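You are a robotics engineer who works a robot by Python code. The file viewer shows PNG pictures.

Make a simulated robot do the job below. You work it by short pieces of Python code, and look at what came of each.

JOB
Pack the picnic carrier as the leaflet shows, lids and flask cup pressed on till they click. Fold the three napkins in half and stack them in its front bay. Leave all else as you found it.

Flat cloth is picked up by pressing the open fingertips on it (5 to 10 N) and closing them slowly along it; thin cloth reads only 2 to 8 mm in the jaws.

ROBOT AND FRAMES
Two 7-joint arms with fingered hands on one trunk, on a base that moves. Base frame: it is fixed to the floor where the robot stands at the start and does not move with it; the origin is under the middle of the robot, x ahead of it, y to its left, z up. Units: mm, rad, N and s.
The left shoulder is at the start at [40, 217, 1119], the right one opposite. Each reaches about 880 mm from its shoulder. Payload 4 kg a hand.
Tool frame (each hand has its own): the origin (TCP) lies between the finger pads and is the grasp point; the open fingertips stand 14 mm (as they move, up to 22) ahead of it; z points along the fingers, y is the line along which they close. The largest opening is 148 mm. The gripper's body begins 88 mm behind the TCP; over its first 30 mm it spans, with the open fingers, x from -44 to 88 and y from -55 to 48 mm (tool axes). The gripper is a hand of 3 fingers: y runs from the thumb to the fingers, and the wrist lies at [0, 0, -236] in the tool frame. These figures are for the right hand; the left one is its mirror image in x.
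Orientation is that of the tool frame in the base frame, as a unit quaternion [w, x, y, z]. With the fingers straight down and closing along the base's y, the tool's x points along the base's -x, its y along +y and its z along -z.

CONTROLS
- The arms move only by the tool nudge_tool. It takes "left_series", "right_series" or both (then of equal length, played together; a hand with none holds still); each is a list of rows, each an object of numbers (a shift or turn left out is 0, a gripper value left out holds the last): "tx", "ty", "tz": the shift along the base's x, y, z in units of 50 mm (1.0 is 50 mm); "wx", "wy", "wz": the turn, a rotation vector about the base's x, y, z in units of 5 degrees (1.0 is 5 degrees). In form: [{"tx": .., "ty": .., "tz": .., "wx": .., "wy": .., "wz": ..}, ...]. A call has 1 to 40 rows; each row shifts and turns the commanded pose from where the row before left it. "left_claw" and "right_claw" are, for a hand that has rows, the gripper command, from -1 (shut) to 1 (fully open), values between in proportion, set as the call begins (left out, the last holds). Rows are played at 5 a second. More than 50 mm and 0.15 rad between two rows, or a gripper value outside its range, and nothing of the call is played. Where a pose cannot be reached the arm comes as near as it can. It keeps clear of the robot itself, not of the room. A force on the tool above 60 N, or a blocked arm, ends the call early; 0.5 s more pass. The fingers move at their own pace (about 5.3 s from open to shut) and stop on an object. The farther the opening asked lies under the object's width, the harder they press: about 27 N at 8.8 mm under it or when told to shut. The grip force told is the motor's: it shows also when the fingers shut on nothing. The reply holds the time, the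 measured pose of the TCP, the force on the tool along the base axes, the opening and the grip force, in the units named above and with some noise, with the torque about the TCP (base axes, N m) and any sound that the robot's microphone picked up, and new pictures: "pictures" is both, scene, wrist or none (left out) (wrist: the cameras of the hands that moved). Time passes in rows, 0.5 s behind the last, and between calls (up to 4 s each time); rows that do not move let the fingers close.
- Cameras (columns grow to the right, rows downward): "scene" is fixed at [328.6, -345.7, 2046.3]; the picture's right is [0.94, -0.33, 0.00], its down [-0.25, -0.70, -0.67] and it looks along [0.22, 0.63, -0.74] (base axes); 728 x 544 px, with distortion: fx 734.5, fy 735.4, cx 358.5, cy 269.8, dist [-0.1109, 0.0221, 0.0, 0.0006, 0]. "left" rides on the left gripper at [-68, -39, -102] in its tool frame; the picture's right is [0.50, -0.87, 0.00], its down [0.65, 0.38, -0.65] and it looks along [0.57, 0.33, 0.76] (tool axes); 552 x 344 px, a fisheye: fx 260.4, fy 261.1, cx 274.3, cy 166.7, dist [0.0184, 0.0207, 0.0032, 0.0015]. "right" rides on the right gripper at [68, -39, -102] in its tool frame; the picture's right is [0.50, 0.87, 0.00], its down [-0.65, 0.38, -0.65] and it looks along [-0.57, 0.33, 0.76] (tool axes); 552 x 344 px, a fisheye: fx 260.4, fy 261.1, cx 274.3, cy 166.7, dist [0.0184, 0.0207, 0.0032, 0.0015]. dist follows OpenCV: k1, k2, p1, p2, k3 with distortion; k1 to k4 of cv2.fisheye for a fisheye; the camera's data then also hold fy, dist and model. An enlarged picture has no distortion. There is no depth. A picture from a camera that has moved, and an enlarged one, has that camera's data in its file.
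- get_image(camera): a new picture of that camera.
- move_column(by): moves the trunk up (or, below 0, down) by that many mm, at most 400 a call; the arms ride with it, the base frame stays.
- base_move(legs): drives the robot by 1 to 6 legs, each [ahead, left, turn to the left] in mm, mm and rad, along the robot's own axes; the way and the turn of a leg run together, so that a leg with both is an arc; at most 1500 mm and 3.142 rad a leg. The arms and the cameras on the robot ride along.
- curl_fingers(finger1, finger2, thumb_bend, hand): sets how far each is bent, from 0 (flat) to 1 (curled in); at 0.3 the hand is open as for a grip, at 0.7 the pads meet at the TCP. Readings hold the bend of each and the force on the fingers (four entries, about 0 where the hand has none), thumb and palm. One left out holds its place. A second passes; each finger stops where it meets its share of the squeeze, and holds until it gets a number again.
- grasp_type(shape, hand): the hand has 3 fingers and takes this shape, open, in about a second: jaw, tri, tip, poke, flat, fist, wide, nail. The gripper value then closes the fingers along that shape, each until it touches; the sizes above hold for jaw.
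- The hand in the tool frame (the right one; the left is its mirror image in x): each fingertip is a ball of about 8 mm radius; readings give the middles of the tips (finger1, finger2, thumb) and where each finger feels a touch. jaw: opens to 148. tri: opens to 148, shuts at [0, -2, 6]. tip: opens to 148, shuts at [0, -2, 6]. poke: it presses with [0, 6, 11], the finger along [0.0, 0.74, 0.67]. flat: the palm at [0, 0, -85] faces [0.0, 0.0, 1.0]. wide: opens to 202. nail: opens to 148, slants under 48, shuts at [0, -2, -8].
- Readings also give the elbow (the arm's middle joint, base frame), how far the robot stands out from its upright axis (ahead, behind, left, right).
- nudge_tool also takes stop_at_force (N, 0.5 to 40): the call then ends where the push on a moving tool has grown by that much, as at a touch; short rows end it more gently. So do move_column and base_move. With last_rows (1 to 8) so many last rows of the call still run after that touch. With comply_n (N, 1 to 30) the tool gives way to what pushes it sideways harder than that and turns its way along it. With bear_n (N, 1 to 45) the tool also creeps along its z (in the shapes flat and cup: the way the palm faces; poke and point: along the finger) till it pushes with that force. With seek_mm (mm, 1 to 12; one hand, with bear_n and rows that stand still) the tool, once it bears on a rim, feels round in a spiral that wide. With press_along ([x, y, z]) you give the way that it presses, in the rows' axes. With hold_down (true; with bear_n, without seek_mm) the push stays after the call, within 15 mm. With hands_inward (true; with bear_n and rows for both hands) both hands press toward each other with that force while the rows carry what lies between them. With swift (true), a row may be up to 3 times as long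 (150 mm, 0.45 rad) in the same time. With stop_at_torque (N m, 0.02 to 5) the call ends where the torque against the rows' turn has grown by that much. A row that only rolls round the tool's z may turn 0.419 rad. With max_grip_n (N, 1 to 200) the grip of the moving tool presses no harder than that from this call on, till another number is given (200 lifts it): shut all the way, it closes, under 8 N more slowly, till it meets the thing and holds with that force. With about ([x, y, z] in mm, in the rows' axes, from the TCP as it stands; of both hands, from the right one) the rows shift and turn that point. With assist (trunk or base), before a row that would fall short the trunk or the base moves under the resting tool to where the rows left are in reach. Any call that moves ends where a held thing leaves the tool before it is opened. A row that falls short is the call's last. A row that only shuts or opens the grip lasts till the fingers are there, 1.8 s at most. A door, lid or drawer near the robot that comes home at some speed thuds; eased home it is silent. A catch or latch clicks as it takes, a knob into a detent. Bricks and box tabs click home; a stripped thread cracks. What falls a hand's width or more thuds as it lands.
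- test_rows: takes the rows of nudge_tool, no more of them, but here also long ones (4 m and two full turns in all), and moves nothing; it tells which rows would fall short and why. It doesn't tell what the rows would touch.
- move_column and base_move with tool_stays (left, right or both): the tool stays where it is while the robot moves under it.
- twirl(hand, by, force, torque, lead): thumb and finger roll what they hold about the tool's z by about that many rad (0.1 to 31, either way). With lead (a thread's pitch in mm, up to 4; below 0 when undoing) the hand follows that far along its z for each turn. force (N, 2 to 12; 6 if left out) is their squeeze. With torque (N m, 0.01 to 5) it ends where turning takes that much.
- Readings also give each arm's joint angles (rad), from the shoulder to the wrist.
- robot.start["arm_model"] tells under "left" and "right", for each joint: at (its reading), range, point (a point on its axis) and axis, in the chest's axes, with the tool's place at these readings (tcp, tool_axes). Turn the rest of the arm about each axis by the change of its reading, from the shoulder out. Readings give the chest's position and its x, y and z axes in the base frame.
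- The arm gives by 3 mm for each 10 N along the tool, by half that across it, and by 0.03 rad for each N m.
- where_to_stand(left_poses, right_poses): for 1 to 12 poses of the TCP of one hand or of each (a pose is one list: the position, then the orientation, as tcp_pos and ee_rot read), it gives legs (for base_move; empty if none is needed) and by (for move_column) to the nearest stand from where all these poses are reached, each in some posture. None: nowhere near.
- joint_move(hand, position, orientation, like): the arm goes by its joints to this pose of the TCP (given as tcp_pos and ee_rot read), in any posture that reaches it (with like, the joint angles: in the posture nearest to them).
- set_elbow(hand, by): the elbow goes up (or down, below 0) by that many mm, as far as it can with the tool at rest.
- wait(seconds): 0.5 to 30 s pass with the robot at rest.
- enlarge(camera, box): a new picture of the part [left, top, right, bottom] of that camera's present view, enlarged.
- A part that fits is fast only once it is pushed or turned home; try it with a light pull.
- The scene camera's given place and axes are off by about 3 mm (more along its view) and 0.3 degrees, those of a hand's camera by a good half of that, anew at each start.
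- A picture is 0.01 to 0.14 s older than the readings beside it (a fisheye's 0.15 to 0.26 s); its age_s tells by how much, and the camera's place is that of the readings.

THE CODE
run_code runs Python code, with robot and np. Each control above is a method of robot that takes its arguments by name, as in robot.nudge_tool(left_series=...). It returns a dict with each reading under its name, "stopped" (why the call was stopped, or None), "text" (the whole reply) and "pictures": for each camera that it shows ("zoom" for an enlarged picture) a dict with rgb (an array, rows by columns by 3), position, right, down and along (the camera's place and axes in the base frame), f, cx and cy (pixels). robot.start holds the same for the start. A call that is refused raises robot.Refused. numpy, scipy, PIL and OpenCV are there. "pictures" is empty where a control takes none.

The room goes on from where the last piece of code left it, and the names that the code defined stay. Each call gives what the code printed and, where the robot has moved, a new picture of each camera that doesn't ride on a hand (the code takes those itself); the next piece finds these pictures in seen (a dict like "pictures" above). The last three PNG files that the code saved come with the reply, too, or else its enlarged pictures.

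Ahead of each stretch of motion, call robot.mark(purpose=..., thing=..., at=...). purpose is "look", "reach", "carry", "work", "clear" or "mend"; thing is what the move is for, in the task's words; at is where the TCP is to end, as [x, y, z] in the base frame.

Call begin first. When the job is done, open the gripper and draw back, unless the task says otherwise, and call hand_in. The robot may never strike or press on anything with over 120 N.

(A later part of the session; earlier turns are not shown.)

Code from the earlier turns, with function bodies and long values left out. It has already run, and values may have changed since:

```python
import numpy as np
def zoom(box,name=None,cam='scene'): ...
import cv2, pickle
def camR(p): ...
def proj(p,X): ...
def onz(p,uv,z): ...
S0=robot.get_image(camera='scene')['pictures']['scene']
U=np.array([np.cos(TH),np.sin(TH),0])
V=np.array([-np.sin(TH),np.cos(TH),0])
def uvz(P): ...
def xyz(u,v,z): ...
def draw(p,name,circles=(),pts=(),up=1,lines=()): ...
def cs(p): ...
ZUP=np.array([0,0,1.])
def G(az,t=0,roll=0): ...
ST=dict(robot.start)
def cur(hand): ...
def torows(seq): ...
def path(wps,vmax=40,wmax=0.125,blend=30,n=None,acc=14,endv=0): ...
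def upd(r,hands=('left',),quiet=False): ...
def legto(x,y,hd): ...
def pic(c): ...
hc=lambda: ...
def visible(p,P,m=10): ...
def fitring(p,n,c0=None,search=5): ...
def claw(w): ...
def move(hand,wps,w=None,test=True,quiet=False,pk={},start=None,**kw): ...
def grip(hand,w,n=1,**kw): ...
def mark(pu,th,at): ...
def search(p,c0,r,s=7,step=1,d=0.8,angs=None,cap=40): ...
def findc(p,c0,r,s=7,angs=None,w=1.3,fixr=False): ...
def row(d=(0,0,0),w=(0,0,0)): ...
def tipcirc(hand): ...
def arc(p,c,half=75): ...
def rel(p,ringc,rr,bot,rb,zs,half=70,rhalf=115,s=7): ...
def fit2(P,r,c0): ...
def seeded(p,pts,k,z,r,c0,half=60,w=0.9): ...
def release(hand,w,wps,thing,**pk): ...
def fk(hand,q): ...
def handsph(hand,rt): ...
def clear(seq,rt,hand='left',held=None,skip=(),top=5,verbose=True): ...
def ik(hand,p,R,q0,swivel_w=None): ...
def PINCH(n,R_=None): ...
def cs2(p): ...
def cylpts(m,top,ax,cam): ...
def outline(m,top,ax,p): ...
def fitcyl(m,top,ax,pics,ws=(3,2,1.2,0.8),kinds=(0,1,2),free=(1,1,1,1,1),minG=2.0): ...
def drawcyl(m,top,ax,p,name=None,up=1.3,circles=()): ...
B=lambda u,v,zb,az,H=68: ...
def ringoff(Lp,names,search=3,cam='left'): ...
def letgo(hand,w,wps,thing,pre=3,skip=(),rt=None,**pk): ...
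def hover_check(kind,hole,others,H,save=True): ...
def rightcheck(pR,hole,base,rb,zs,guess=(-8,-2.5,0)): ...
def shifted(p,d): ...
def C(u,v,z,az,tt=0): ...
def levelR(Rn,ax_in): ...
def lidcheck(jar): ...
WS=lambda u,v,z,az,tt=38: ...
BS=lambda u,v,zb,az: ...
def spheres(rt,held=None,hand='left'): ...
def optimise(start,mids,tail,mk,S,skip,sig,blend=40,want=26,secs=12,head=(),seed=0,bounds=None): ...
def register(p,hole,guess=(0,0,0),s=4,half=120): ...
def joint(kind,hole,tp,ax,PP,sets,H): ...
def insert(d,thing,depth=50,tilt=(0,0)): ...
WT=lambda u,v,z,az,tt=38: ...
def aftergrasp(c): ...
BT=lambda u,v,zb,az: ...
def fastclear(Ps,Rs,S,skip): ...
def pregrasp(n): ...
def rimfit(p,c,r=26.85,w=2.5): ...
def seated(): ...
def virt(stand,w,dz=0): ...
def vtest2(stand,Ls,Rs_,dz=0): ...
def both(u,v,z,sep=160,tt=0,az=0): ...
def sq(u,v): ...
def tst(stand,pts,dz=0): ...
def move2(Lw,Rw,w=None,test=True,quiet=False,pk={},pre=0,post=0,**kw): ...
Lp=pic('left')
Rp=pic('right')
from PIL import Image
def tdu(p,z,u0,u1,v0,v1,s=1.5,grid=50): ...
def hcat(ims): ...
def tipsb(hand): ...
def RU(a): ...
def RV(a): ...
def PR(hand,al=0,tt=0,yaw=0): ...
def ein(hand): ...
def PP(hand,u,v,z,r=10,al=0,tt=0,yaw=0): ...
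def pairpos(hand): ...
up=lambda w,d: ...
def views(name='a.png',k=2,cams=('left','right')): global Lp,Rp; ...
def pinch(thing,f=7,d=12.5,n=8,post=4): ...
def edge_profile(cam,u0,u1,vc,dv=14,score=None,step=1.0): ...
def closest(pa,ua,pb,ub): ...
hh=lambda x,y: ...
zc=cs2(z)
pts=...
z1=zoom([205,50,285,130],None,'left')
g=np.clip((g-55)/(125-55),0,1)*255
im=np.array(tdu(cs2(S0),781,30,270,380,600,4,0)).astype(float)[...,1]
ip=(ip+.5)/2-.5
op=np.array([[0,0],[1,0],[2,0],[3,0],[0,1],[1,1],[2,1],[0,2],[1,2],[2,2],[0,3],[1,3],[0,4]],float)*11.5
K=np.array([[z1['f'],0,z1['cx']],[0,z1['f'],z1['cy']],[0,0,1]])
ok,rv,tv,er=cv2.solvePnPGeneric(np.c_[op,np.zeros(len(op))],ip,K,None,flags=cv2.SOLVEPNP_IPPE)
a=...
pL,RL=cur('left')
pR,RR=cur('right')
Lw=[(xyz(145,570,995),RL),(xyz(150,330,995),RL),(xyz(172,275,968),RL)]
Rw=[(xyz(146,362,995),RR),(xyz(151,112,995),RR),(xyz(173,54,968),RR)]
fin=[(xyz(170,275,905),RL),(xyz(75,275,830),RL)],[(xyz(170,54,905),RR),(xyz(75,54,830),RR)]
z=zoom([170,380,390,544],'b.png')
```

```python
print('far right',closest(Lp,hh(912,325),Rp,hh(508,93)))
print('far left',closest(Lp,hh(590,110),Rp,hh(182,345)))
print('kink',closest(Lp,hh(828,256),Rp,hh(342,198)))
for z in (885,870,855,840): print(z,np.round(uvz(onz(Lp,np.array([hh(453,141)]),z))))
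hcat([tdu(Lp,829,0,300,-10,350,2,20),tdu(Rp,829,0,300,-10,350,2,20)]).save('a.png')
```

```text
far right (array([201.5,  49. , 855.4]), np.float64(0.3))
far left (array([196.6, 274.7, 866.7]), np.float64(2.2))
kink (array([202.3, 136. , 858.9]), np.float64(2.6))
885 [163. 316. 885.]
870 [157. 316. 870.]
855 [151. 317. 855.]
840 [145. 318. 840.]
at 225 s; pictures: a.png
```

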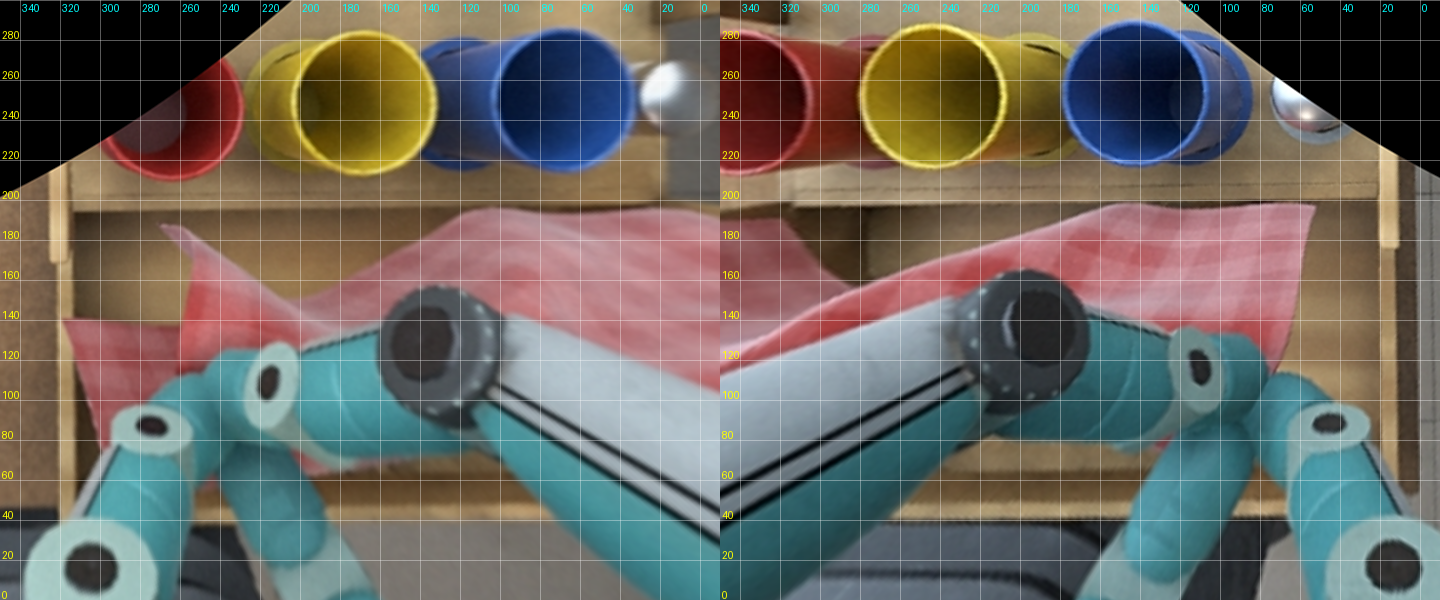

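```python
pL,RL=cur('left'); pR,RR=cur('right')
way=[(158,945,10),(158,922,12),(182,916,12),(182,896,10),(150,882,6),(118,861,3),(90,840,0)]
Lw=[(xyz(u,267,z),RL) for u,z,e in way]; Rw=[(xyz(u+2,47,z+e),RR) for u,z,e in way]
pk=dict(vmax=13,acc=7,blend=10)
clear(path([cur('left')]+Lw,**pk),10,'left'); clear([(p+2*V,R) for p,R in path([cur('right')]+Rw,**pk)],10,'right')
mark('carry','red napkin',Lw[-1][0])
r=move2(Lw,Rw,pk=pk)
views()
z=zoom([170,380,390,544],'b.png');
```

```text
clearance: [(20, 'wL', 'f1', 18.0), (22, 'rtum', 'th', 8.0), (27, 'wF', 'f2', 18.0), (31, 'hL', 'f1', 9.3), (36, 'floor', 'th', 18.0)] of 18
  clearance: [(5, 'wR', 'f1', 18.0), (22, 'hR', 'f1', 9.3), (28, 'wF', 'f2', 18.0), (36, 'floor', 'f2', 18.0), (47, 'salt', 'th', 8.0)] of 18
t 229.1 stopped: None
left uvz [ 89.9 267.2 840.7] F [0.4, -0.6, 0.3] T [0.09, 0.07, 0.01] w 0.0 gf 26.8 bend [0.7, 0.67, 0.7] ff [0.0, 0.0, 0.0, 0.0, 0.0, 0.0]
  tips [[-4.2, 3.1, 8.1], [10.1, 6.8, 7.1], [-0.4, -4.0, 6.2]] q [1.656, 0.0, -1.794, 1.904, -2.047, 1.669, 0.873] elbow [ 146.4  518.4 1144. ]
right uvz [ 91.1  46.8 840.8] F [0.3, 0.3, 0.0] T [-0.02, 0.04, -0.01] w 0.0 gf 26.9 bend [0.69, 0.73, 0.7] ff [0.0, 0.1, 0.1, 0.0, 0.1, 0.0]
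  tips [[5.2, 8.6, 7.6], [-4.6, 5.7, -4.3], [0.5, -3.8, 7.1]] q [1.78, 1.033, -2.002, 2.342, -2.197, 1.663, 0.262] elbow [ -17.2 -183.2 1151. ]
  extra {"left joints allow a turn about the tool's z of": [3.84, -2.618], "right joints allow a turn about the tool's z of": [3.316, -3.491]}
at 229 s; pictures: scene, a.png, b.png
```

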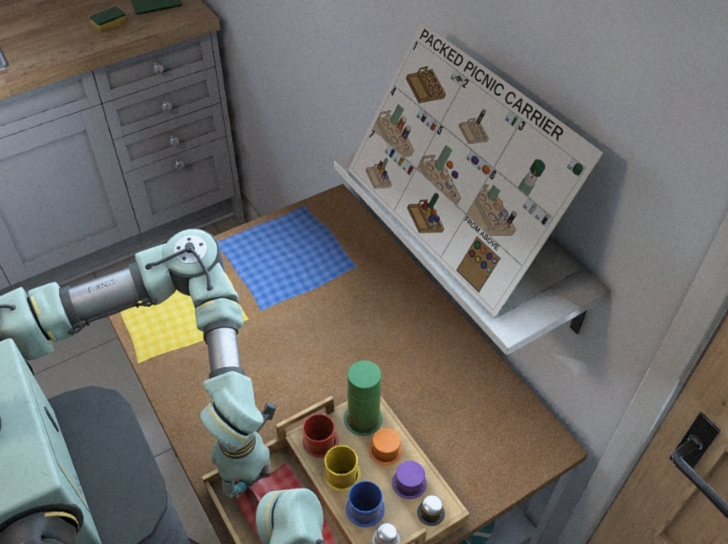

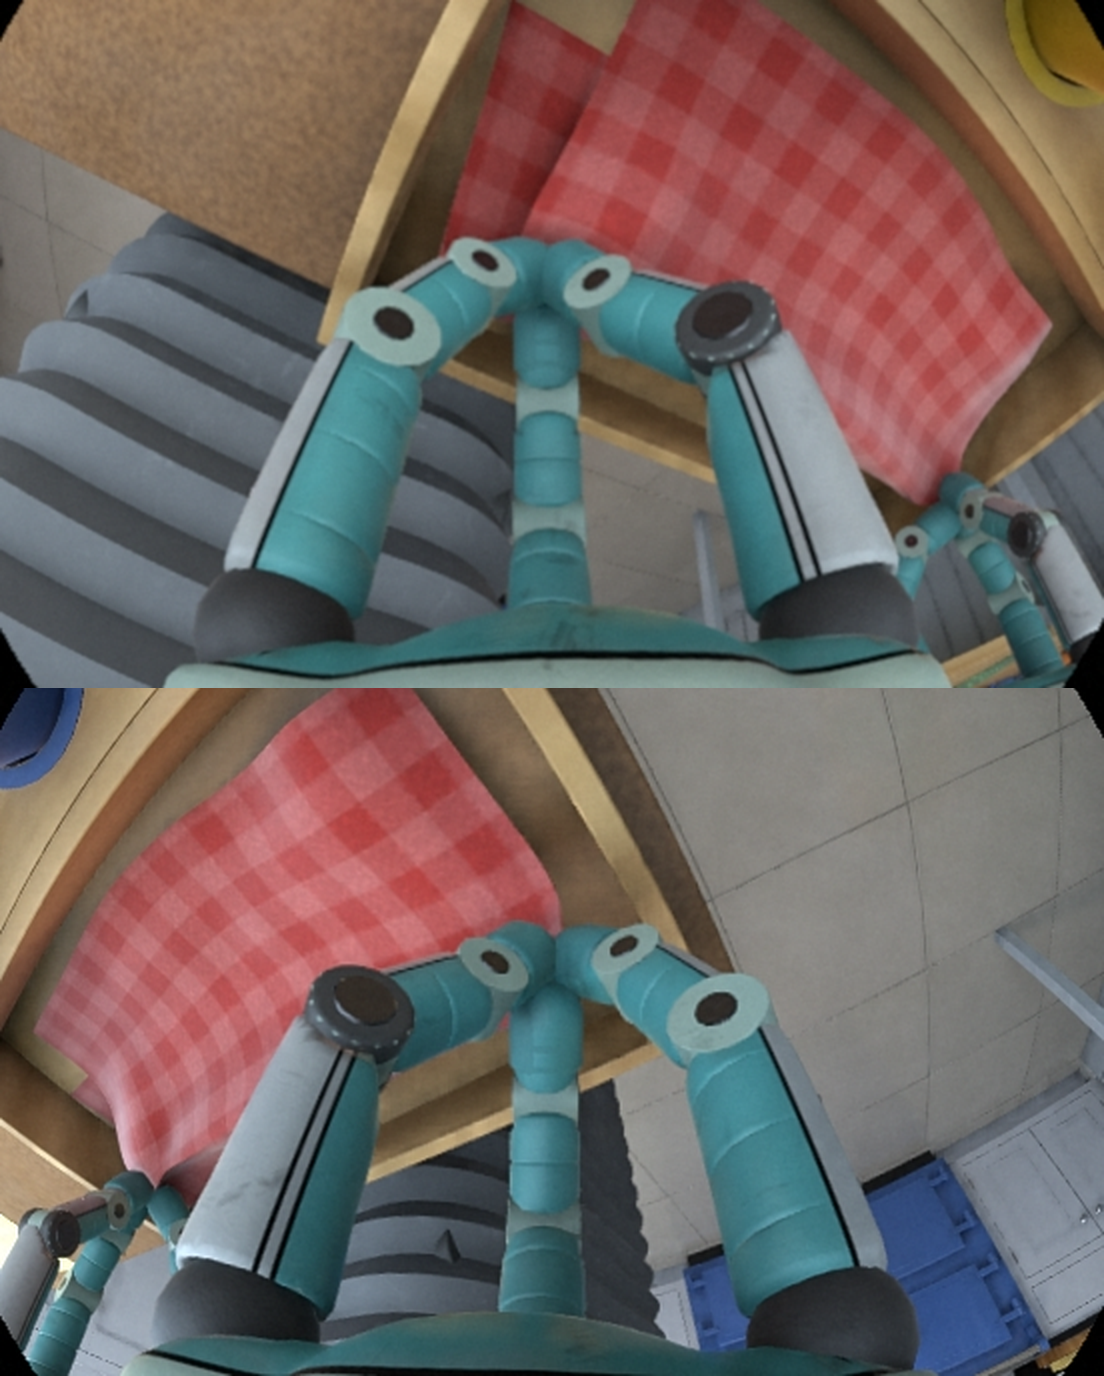

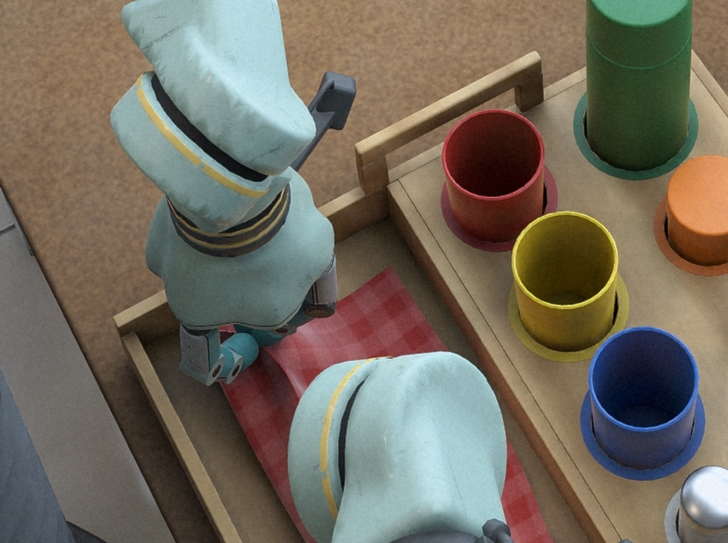

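```python
Sp=pic('scene')
hcat([tdu(Lp,793,20,220,10,330,2.2,20),tdu(Rp,793,20,220,10,330,2.2,20)]).save('a.png')
tdu(cs2(z),793,20,220,10,330,3,20).save('b.png')
print('top far right',closest(Lp,hh(1052,325),Rp,hh(385,660-688))[0], uvz(onz(Lp,np.array([hh(1052,325)]),794)))
print('top far left',uvz(onz(Rp,np.array([hh(35,1030-688)]),794)), uvz(onz(cs2(z),np.array([[391,266]]),794)))
print('bottom left',uvz(onz(Lp,np.array([hh(513,2)]),792)))
```

```text
top far right [179.4  43.6 792.4] [179.3  46.3 794. ]
top far left [178.6 279.6 794. ] [178.6 282.5 794. ]
bottom left [141.3 310.2 792. ]
at 229 s; pictures: a.png, b.png
```

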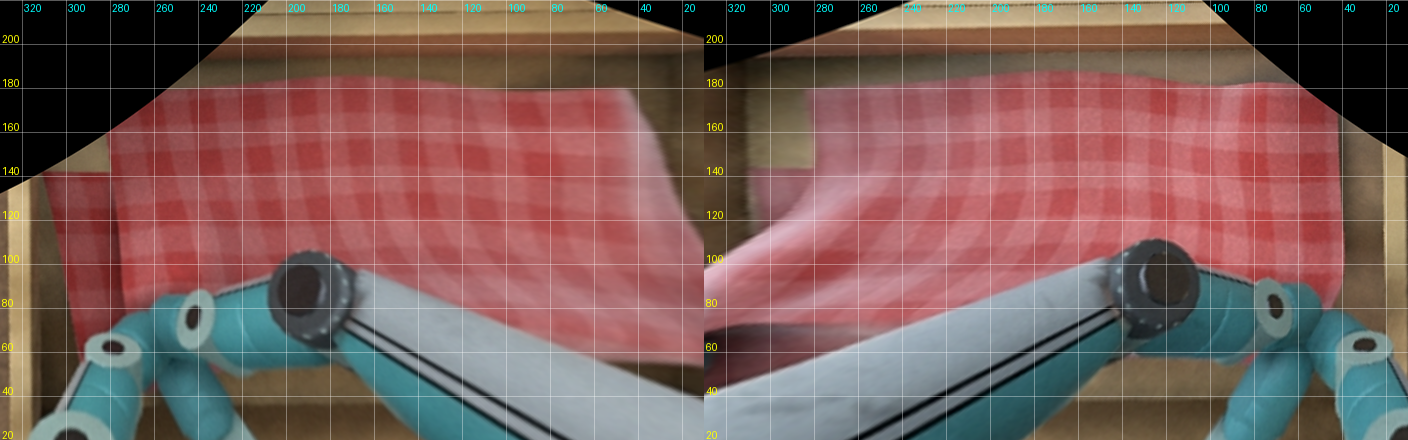

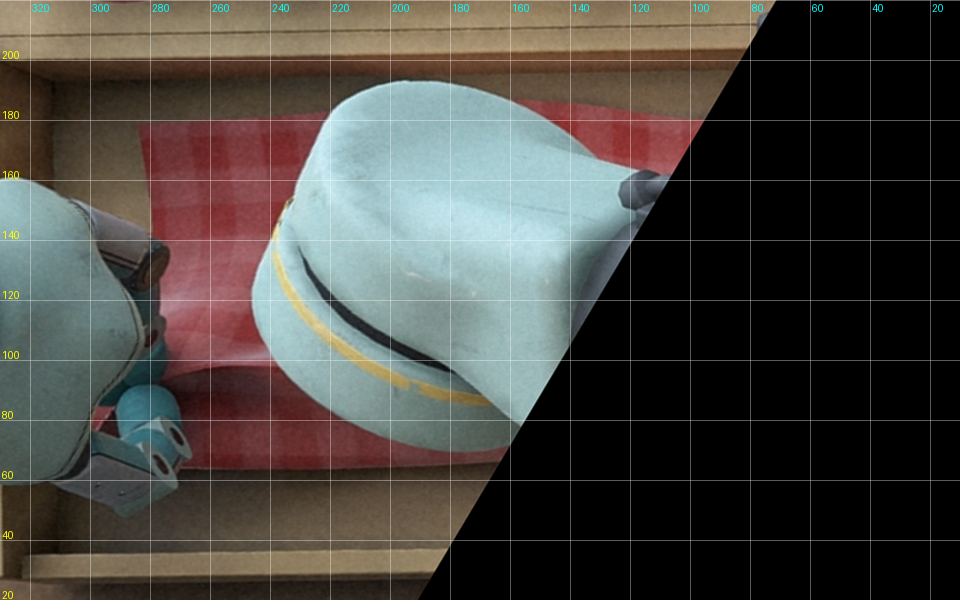

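```python
def flat(z,k=1.5):
    a=z['rgb'].astype(np.float32); g=a[...,1]/(a[...,0]+1); m=cv2.GaussianBlur(g,(0,0),45); o=np.clip(128+(cv2.GaussianBlur(g,(0,0),1.2)/m-1)*900,0,255)
    return Image.fromarray(o.astype(np.uint8)).convert('RGB').resize((int(a.shape[1]*k),int(a.shape[0]*k)),Image.LANCZOS)
big=lambda z,k=1.5:Image.fromarray(z['rgb']).resize((int(z['rgb'].shape[1]*k),int(z['rgb'].shape[0]*k)),Image.LANCZOS)
z1=zoom([5,125,150,275],None,'right'); z2=zoom([405,125,545,270],None,'left')
hcat([big(z1),flat(z1)]).save('a.png'); hcat([big(z2),flat(z2)]).save('b.png')
z3=zoom([222,450,302,520],None); hcat([big(z3,1.1),flat(z3,1.1)]).save('c.png')
```

```text
at 229 s; pictures: a.png, b.png, c.png
```

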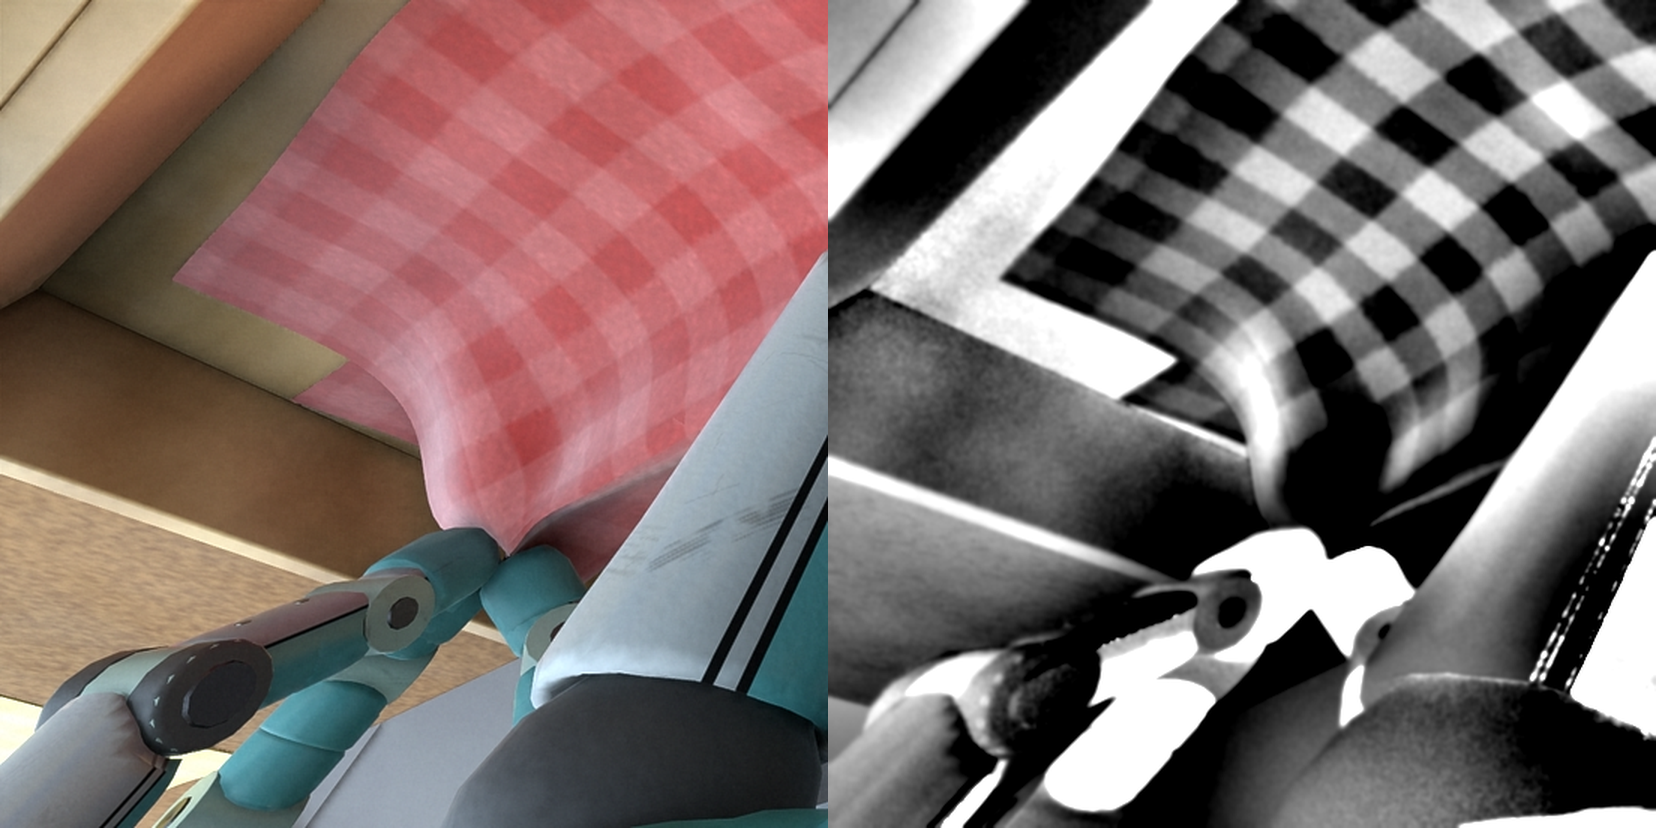

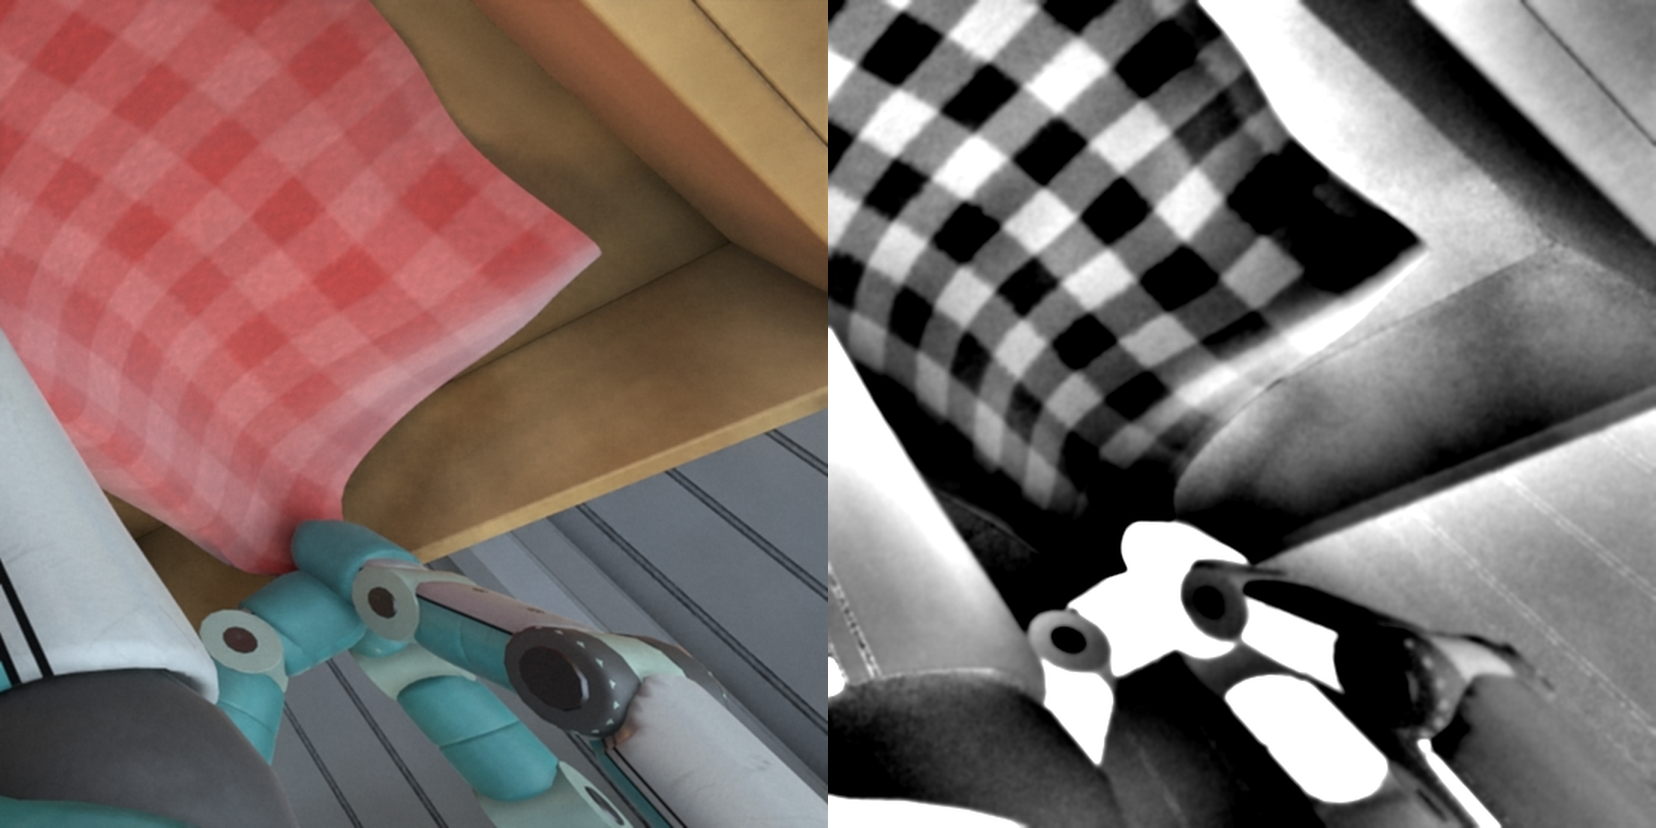

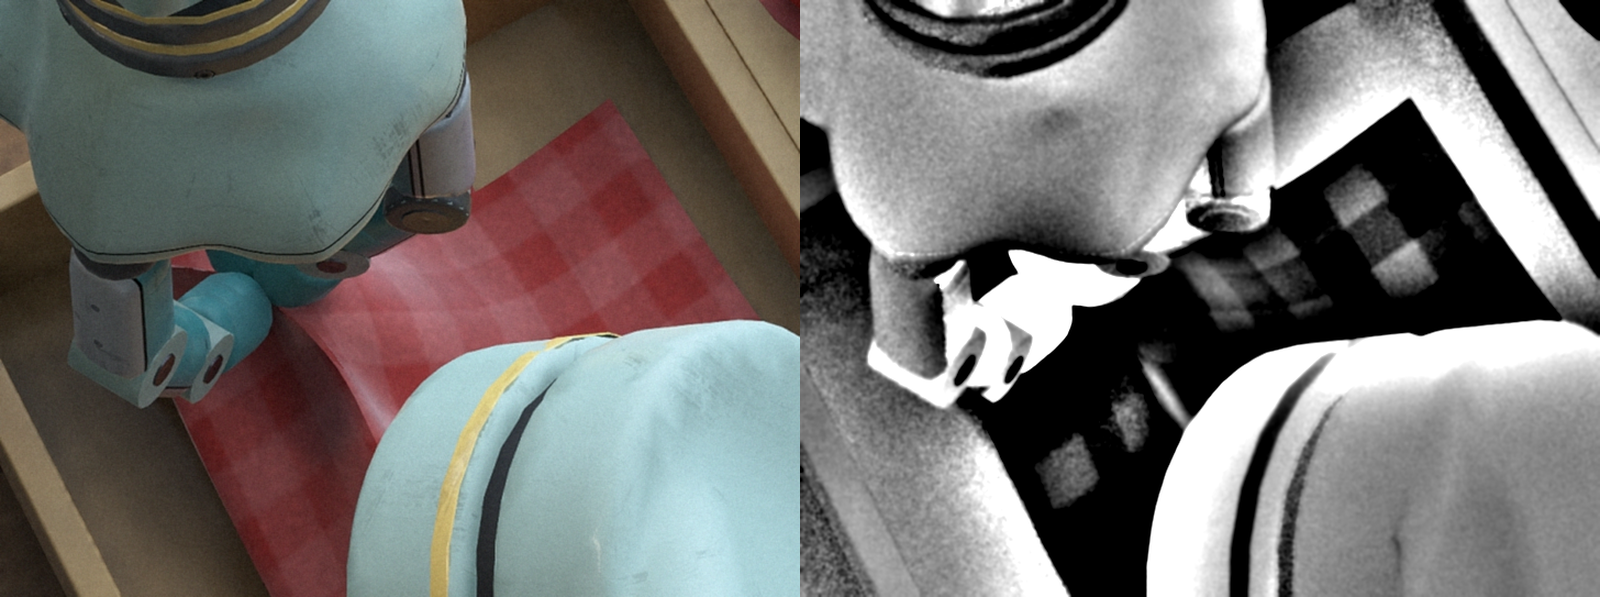

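```python
pL,RL=cur('left')
w1=(xyz(92,261,807),RL); w2=(xyz(132,257,801),RL)
clear(path([cur('left'),w1,(xyz(92,261,800),RL),w2]),8,'left',skip=('floor',))
mark('mend','red napkin',w2[0])
r=move('left',[w1],pk=dict(vmax=12,acc=8))
d=(40*U-4*V)
rows=[row()]*3+[row(d*k) for k in (.06,.12,.16,.16,.16,.16,.12,.06)]
r=upd(robot.nudge_tool(left_series=rows,bear_n=4,press_along=[0,0,-1]),('left',))
views()
hcat([tdu(Lp,793,20,220,10,330,2.2,20),tdu(Rp,793,20,220,10,330,2.2,20)]).save('b.png')
z=zoom([170,400,370,544],'c.png');
```

```text
clearance: [(5, 'wL', 'f1', 3.0), (7, 'table', 'th', 3.3), (13, 'wF', 'f2', 3.0), (17, 'deck', 'th', 6.0), (17, 'rtum', 'cam', 6.0)] of 6
t 230.4 stopped: None
left uvz [ 91.9 261.3 808. ] F [-0.5, 0.3, 3.6] T [0.12, 0.0, 0.01] w 0.0 gf 26.7 bend [0.7, 0.67, 0.7] ff [0.1, 0.1, 0.0, 0.0, 0.0, 0.0]
  tips [[-4.2, 3.1, 8.1], [10.1, 6.8, 7.1], [-0.4, -4.0, 6.2]] q [1.597, -0.024, -1.841, 1.861, -2.094, 1.632, 0.883] elbow [ 145.8  510.3 1121. ]
  extra {"left joints allow a turn about the tool's z of": [4.014, -2.618]}
  rows 5 err [-0.2  0.2  1. ] [0. 0. 0.]
t 233.1 stopped: None
left uvz [130.8 257.1 807.9] F [-1.3, -0.5, 3.6] T [0.07, -0.01, 0.01] w 0.0 gf 26.8 bend [0.7, 0.67, 0.7] ff [0.0, 0.1, 0.1, 0.1, 0.0, 0.0]
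  tips [[-4.2, 3.1, 8.1], [10.1, 6.8, 7.1], [-0.4, -4.0, 6.2]] q [1.604, -0.023, -1.85, 1.723, -2.051, 1.616, 0.744] elbow [ 146.   511.3 1123. ]
  extra {"left joints allow a turn about the tool's z of": [3.84, -2.793]}
at 233 s; pictures: scene, a.png, b.png, c.png
```

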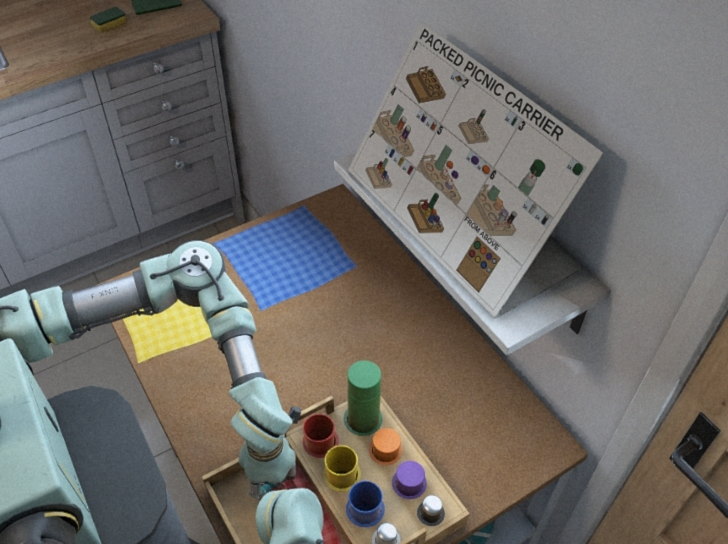

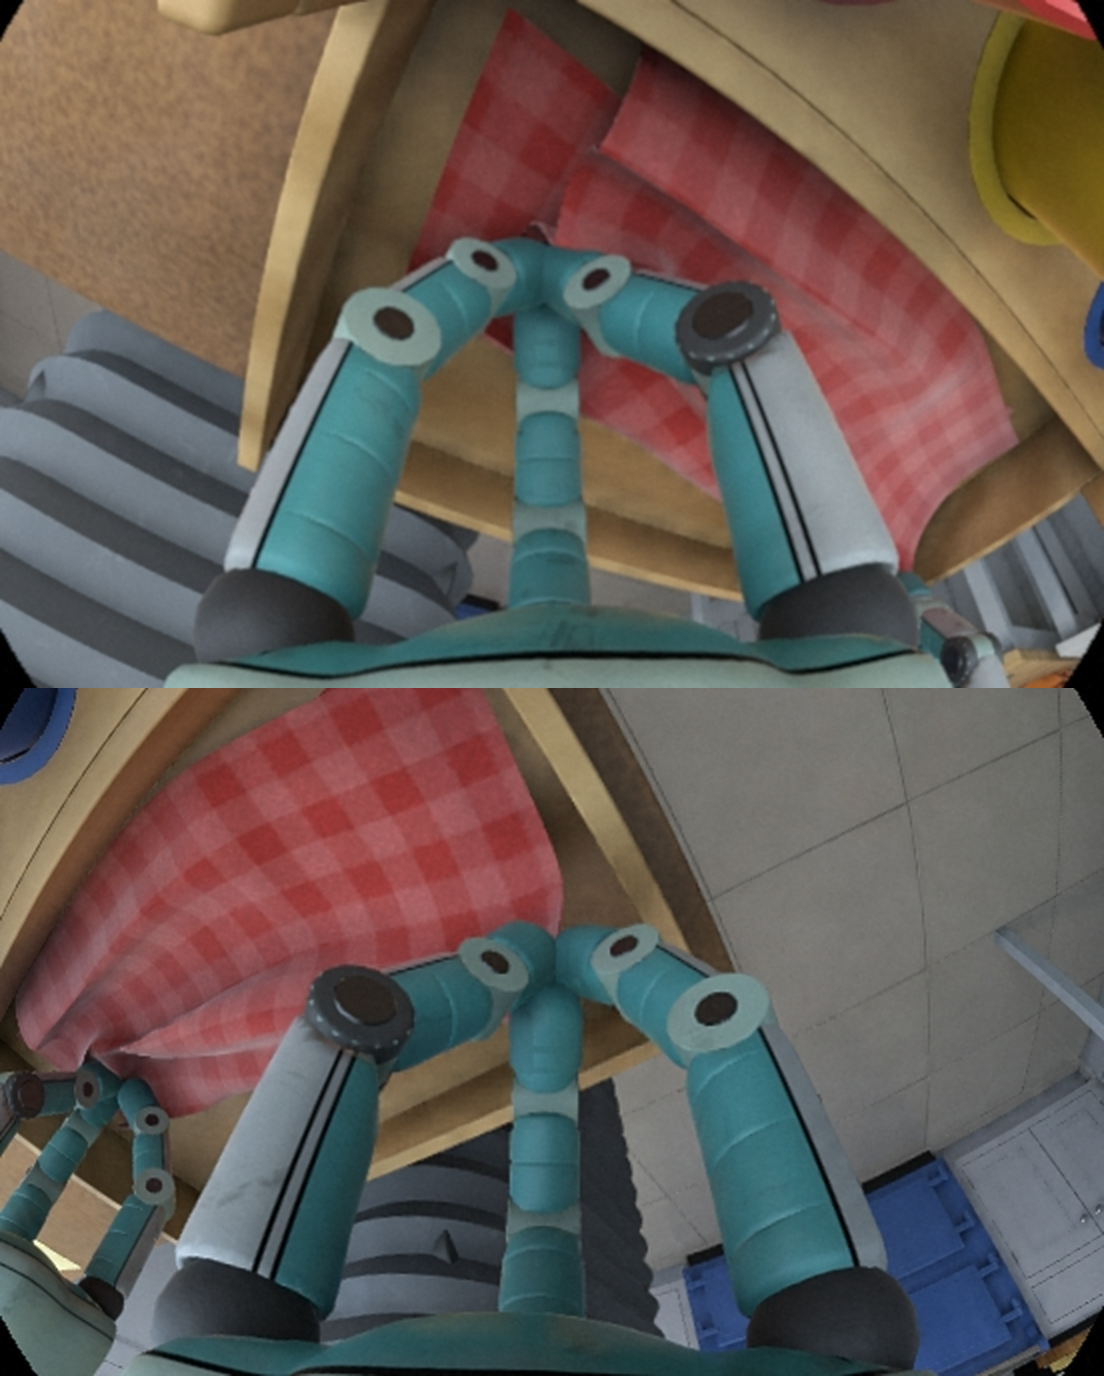

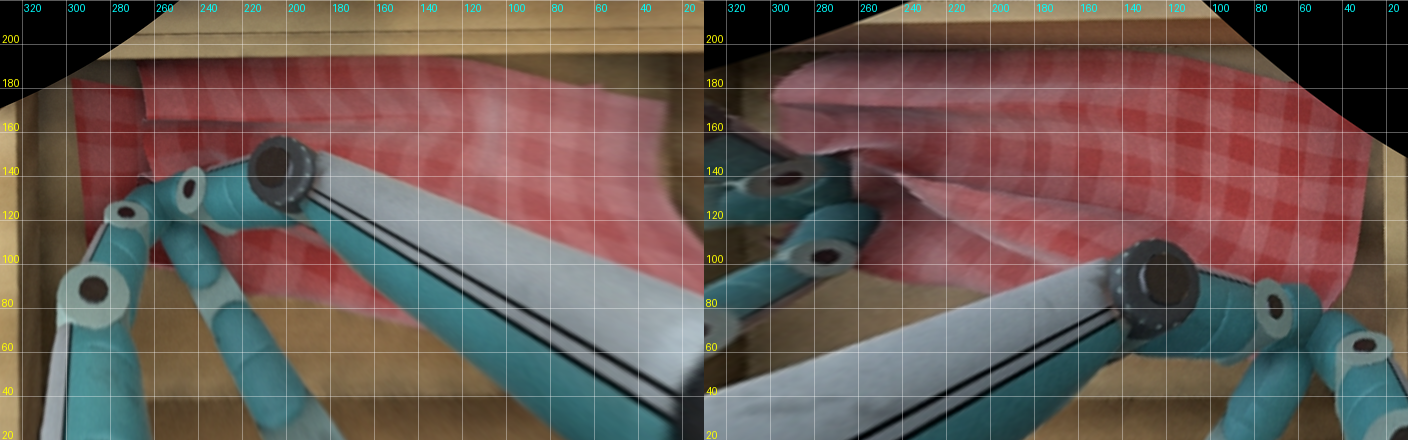

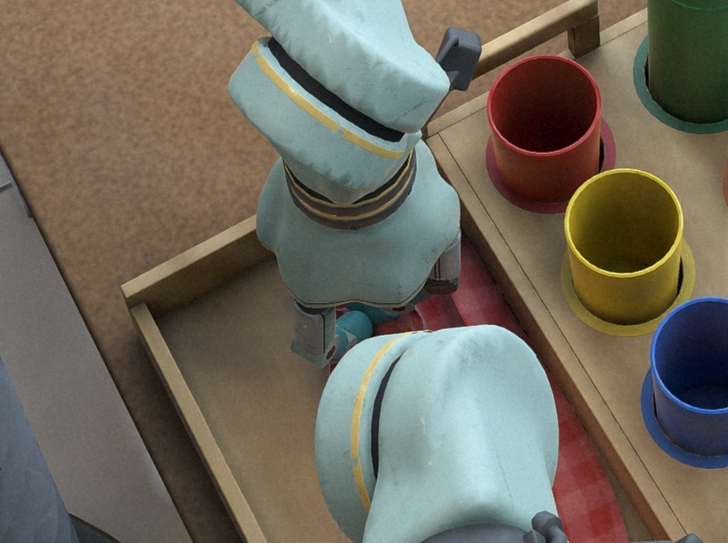

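```python
pL,RL=cur('left'); pR,RR=cur('right')
Lw=[(xyz(129,259,826),RL),(xyz(100,270,830),RL),(xyz(73,275,830),RL)]
Rw=[(xyz(90,48,841),RR),(xyz(85,52,838),RR),(xyz(80,55,835),RR)]
pk=dict(vmax=11,acc=7,blend=10)
clear(path([cur('left')]+Lw,**pk),10,'left',skip=('floor','table')); clear([(p+2*V,R) for p,R in path([cur('right')]+Rw,**pk)],10,'right')
mark('mend','red napkin',Lw[-1][0])
r=move2(Lw,Rw,pk=pk)
def bayview(zz=793):
    views(); hcat([tdu(Lp,zz,20,220,10,330,2.2,20),tdu(Rp,zz,20,220,10,330,2.2,20)]).save('b.png'); return zoom([170,400,370,544],'c.png')
z=bayview()
```

```text
clearance: [(7, 'wF', 'f2', 9.0), (8, 'wL', 'f1', 8.7), (21, 'deck', 'th', 0.0), (23, 'rtum', 'cam', 0.0), (37, 'hL', 'f1', 1.0)] of 9
  clearance: [(5, 'wR', 'f1', 0.0), (16, 'wF', 'f2', 3.0), (31, 'floor', 'f2', 3.0), (42, 'table', 'f2', 3.0), (60, 'hR', 'th', 0.0)] of 3
t 235.2 stopped: None
left uvz [ 74.2 275.2 828.8] F [0.3, -0.9, 0.0] T [0.13, 0.02, 0.01] w 0.0 gf 27.1 bend [0.7, 0.67, 0.7] ff [0.1, 0.0, 0.0, 0.1, 0.0, 0.0]
  tips [[-4.2, 3.1, 8.1], [10.1, 6.8, 7.1], [-0.4, -4.0, 6.2]] q [1.635, 0.007, -1.813, 1.969, -2.082, 1.655, 0.942] elbow [ 147.   521.3 1135. ]
right uvz [ 80.3  54.6 834.4] F [0.1, 0.3, 0.1] T [-0.01, -0.01, 0.0] w 0.0 gf 26.8 bend [0.69, 0.73, 0.7] ff [0.1, 0.0, 0.0, 0.0, 0.0, 0.0]
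  tips [[5.2, 8.6, 7.6], [-4.6, 5.7, -4.3], [0.5, -3.8, 7.1]] q [1.754, 1.021, -2.0, 2.382, -2.227, 1.662, 0.321] elbow [ -13.7 -180.8 1146. ]
  extra {"left joints allow a turn about the tool's z of": [4.014, -2.618], "right joints allow a turn about the tool's z of": [3.316, -3.491]}
at 235 s; pictures: scene, a.png, b.png, c.png
```

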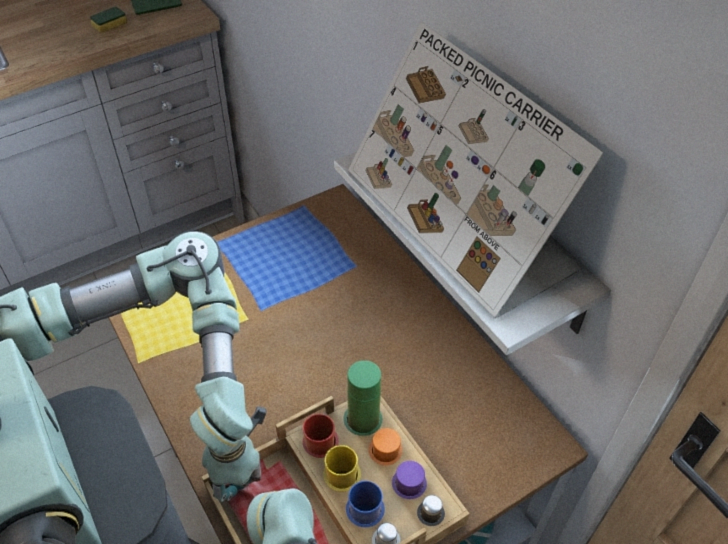

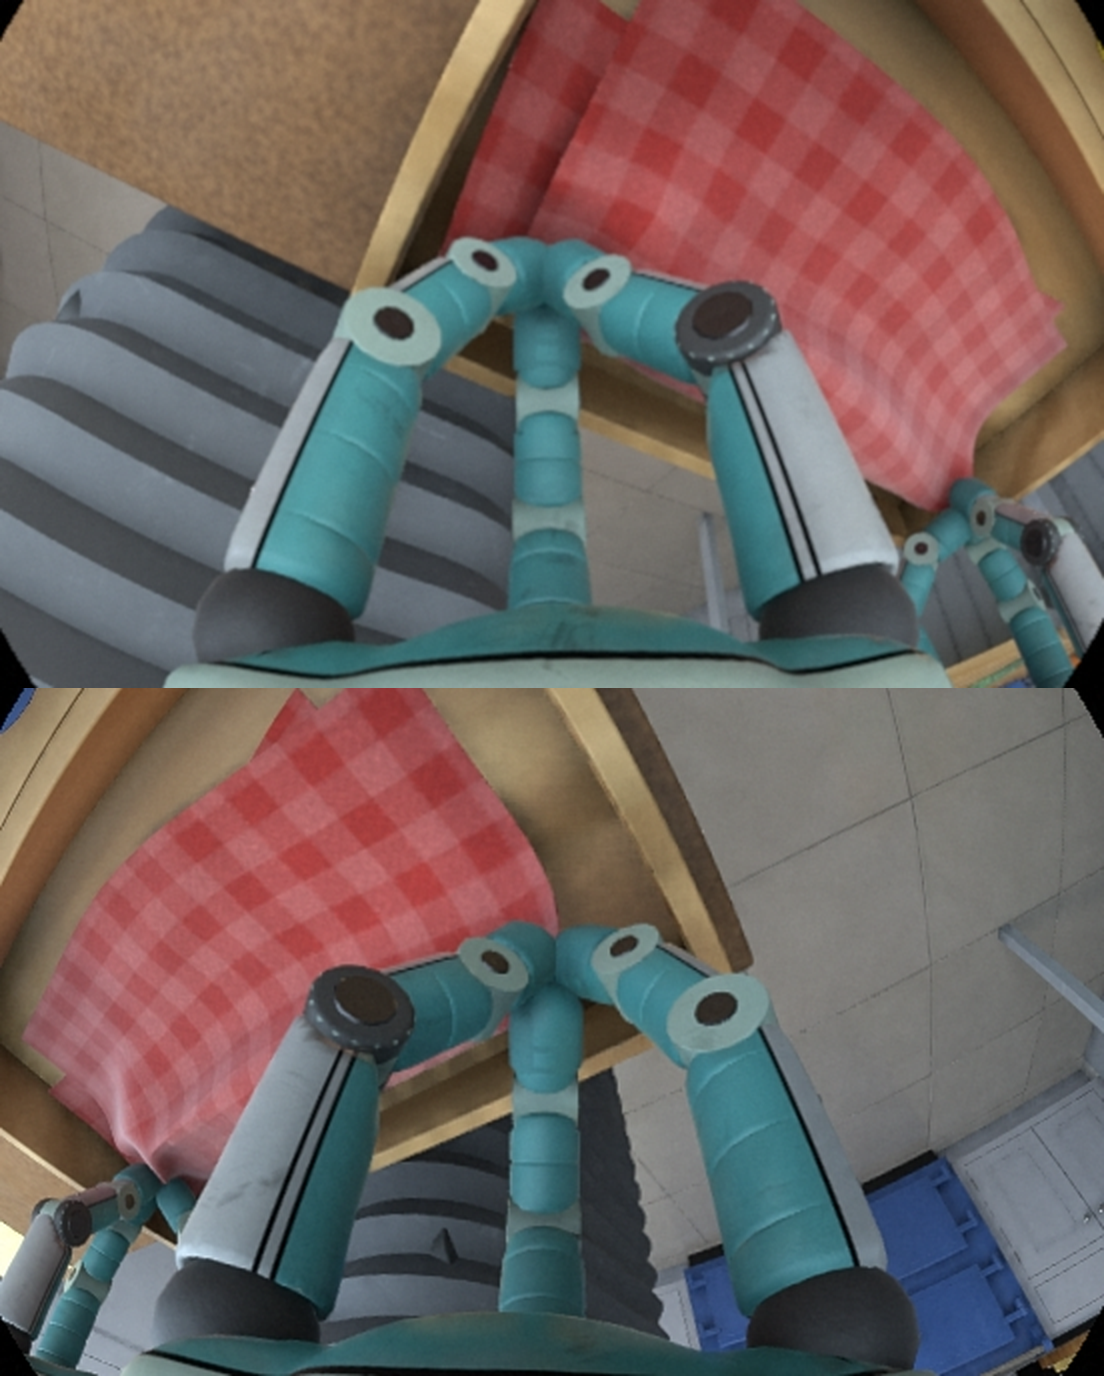

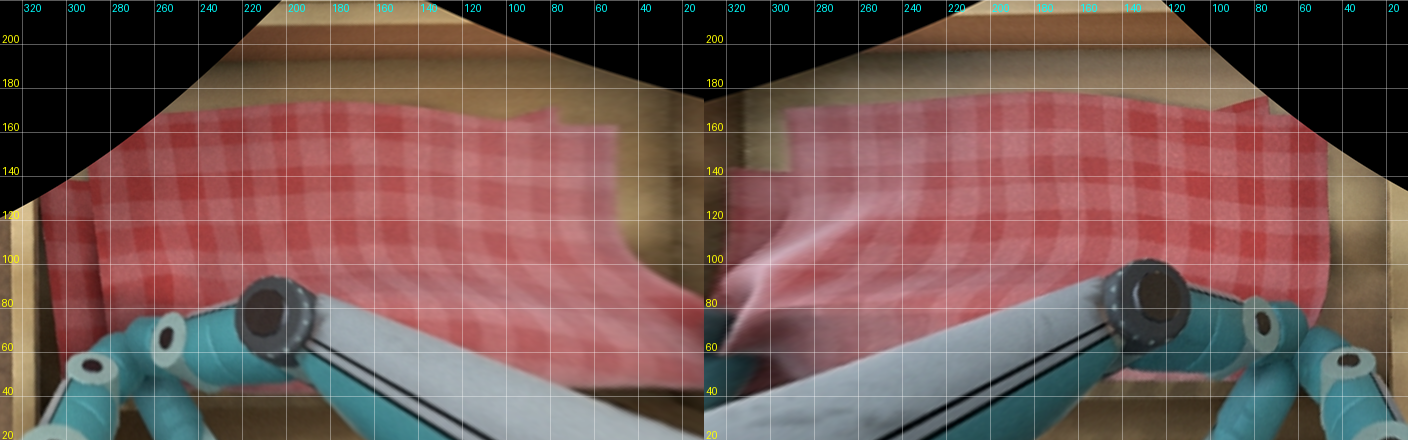

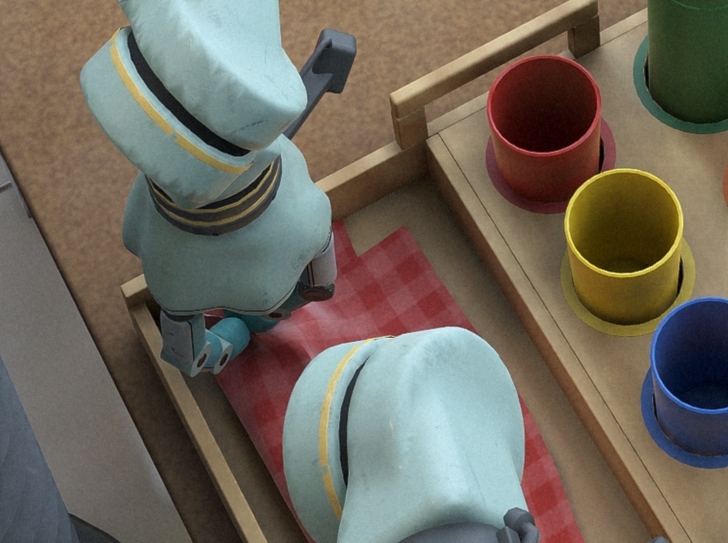

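```python
def CR(hand,tt=-4):
    s=1 if hand=='left' else -1
    return RV(-tt)@G(60*s)
def cin(hand): return CR(hand,0).T@U
def CP(hand,u,v,z,r=10,tt=-4):
    R=CR(hand,tt); return xyz(u,v,z)-R@(cin(hand)*r/2+np.array([0,0,6.])),R
def CB(u,v,z,sep,r=10,tt=-4): return CP('left',u,v+sep/2,z,r,tt),CP('right',u,v-sep/2,z,r,tt)
print(cin('left'),cin('right'),np.round(CR('left')[:,2]@np.c_[U,V,ZUP],3))
here=ST['robot x, y, heading']
pts=[CB(100,480,900,190),CB(70,480,789,190,33),CB(150,480,1050,190),CB(90,168,1075,190),CB(100,168,1010,190),CB(180,168,905,190),CB(75,168,815,190,10,-20)]
print(tst(here,pts))
for p in pts[3:]:
    clear([p[0],p[0]],18,'left',top=3); clear([p[1],p[1]],18,'right',top=3)
```

```text
[ 0.9 -0.5  0. ] [-0.9 -0.5  0. ] [-0.1 -0.  -1. ]
every row is in reach
  clearance: [(219, 'hL', 'th', 0.0), (223, 'rtum', 'th', 1.0), (228, 'flask', 'th', 1.0)] of 1
  clearance: [(219, 'hR', 'th', 0.0), (225, 'btum', 'f2', 0.0), (240, 'wR', 'th', 1.0)] of 1
  clearance: [(157, 'hL', 'th', 1.0), (164, 'rtum', 'th', 0.0), (171, 'ytum', 'f2', 1.0)] of 1
  clearance: [(156, 'hR', 'th', 0.0), (167, 'btum', 'f2', 0.0), (175, 'wR', 'th', 0.0)] of 1
  clearance: [(33, 'rtum', 'th', 0.0), (43, 'hL', 'th', 1.0), (49, 'ytum', 'f2', 1.0)] of 1
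  clearance: [(39, 'btum', 'f2', 1.0), (41, 'hR', 'th', 0.0), (55, 'salt', 'th', 0.0)] of 1
  clearance: [(1, 'wF', 'f1', 0.0), (7, 'wL', 'th', 0.0), (15, 'floor', 'f2', 0.0)] of 1
  clearance: [(1, 'wF', 'f1', 0.0), (9, 'wR', 'th', 1.0), (15, 'floor', 'f2', 0.0)] of 1
at 235 s; pictures: scene
```

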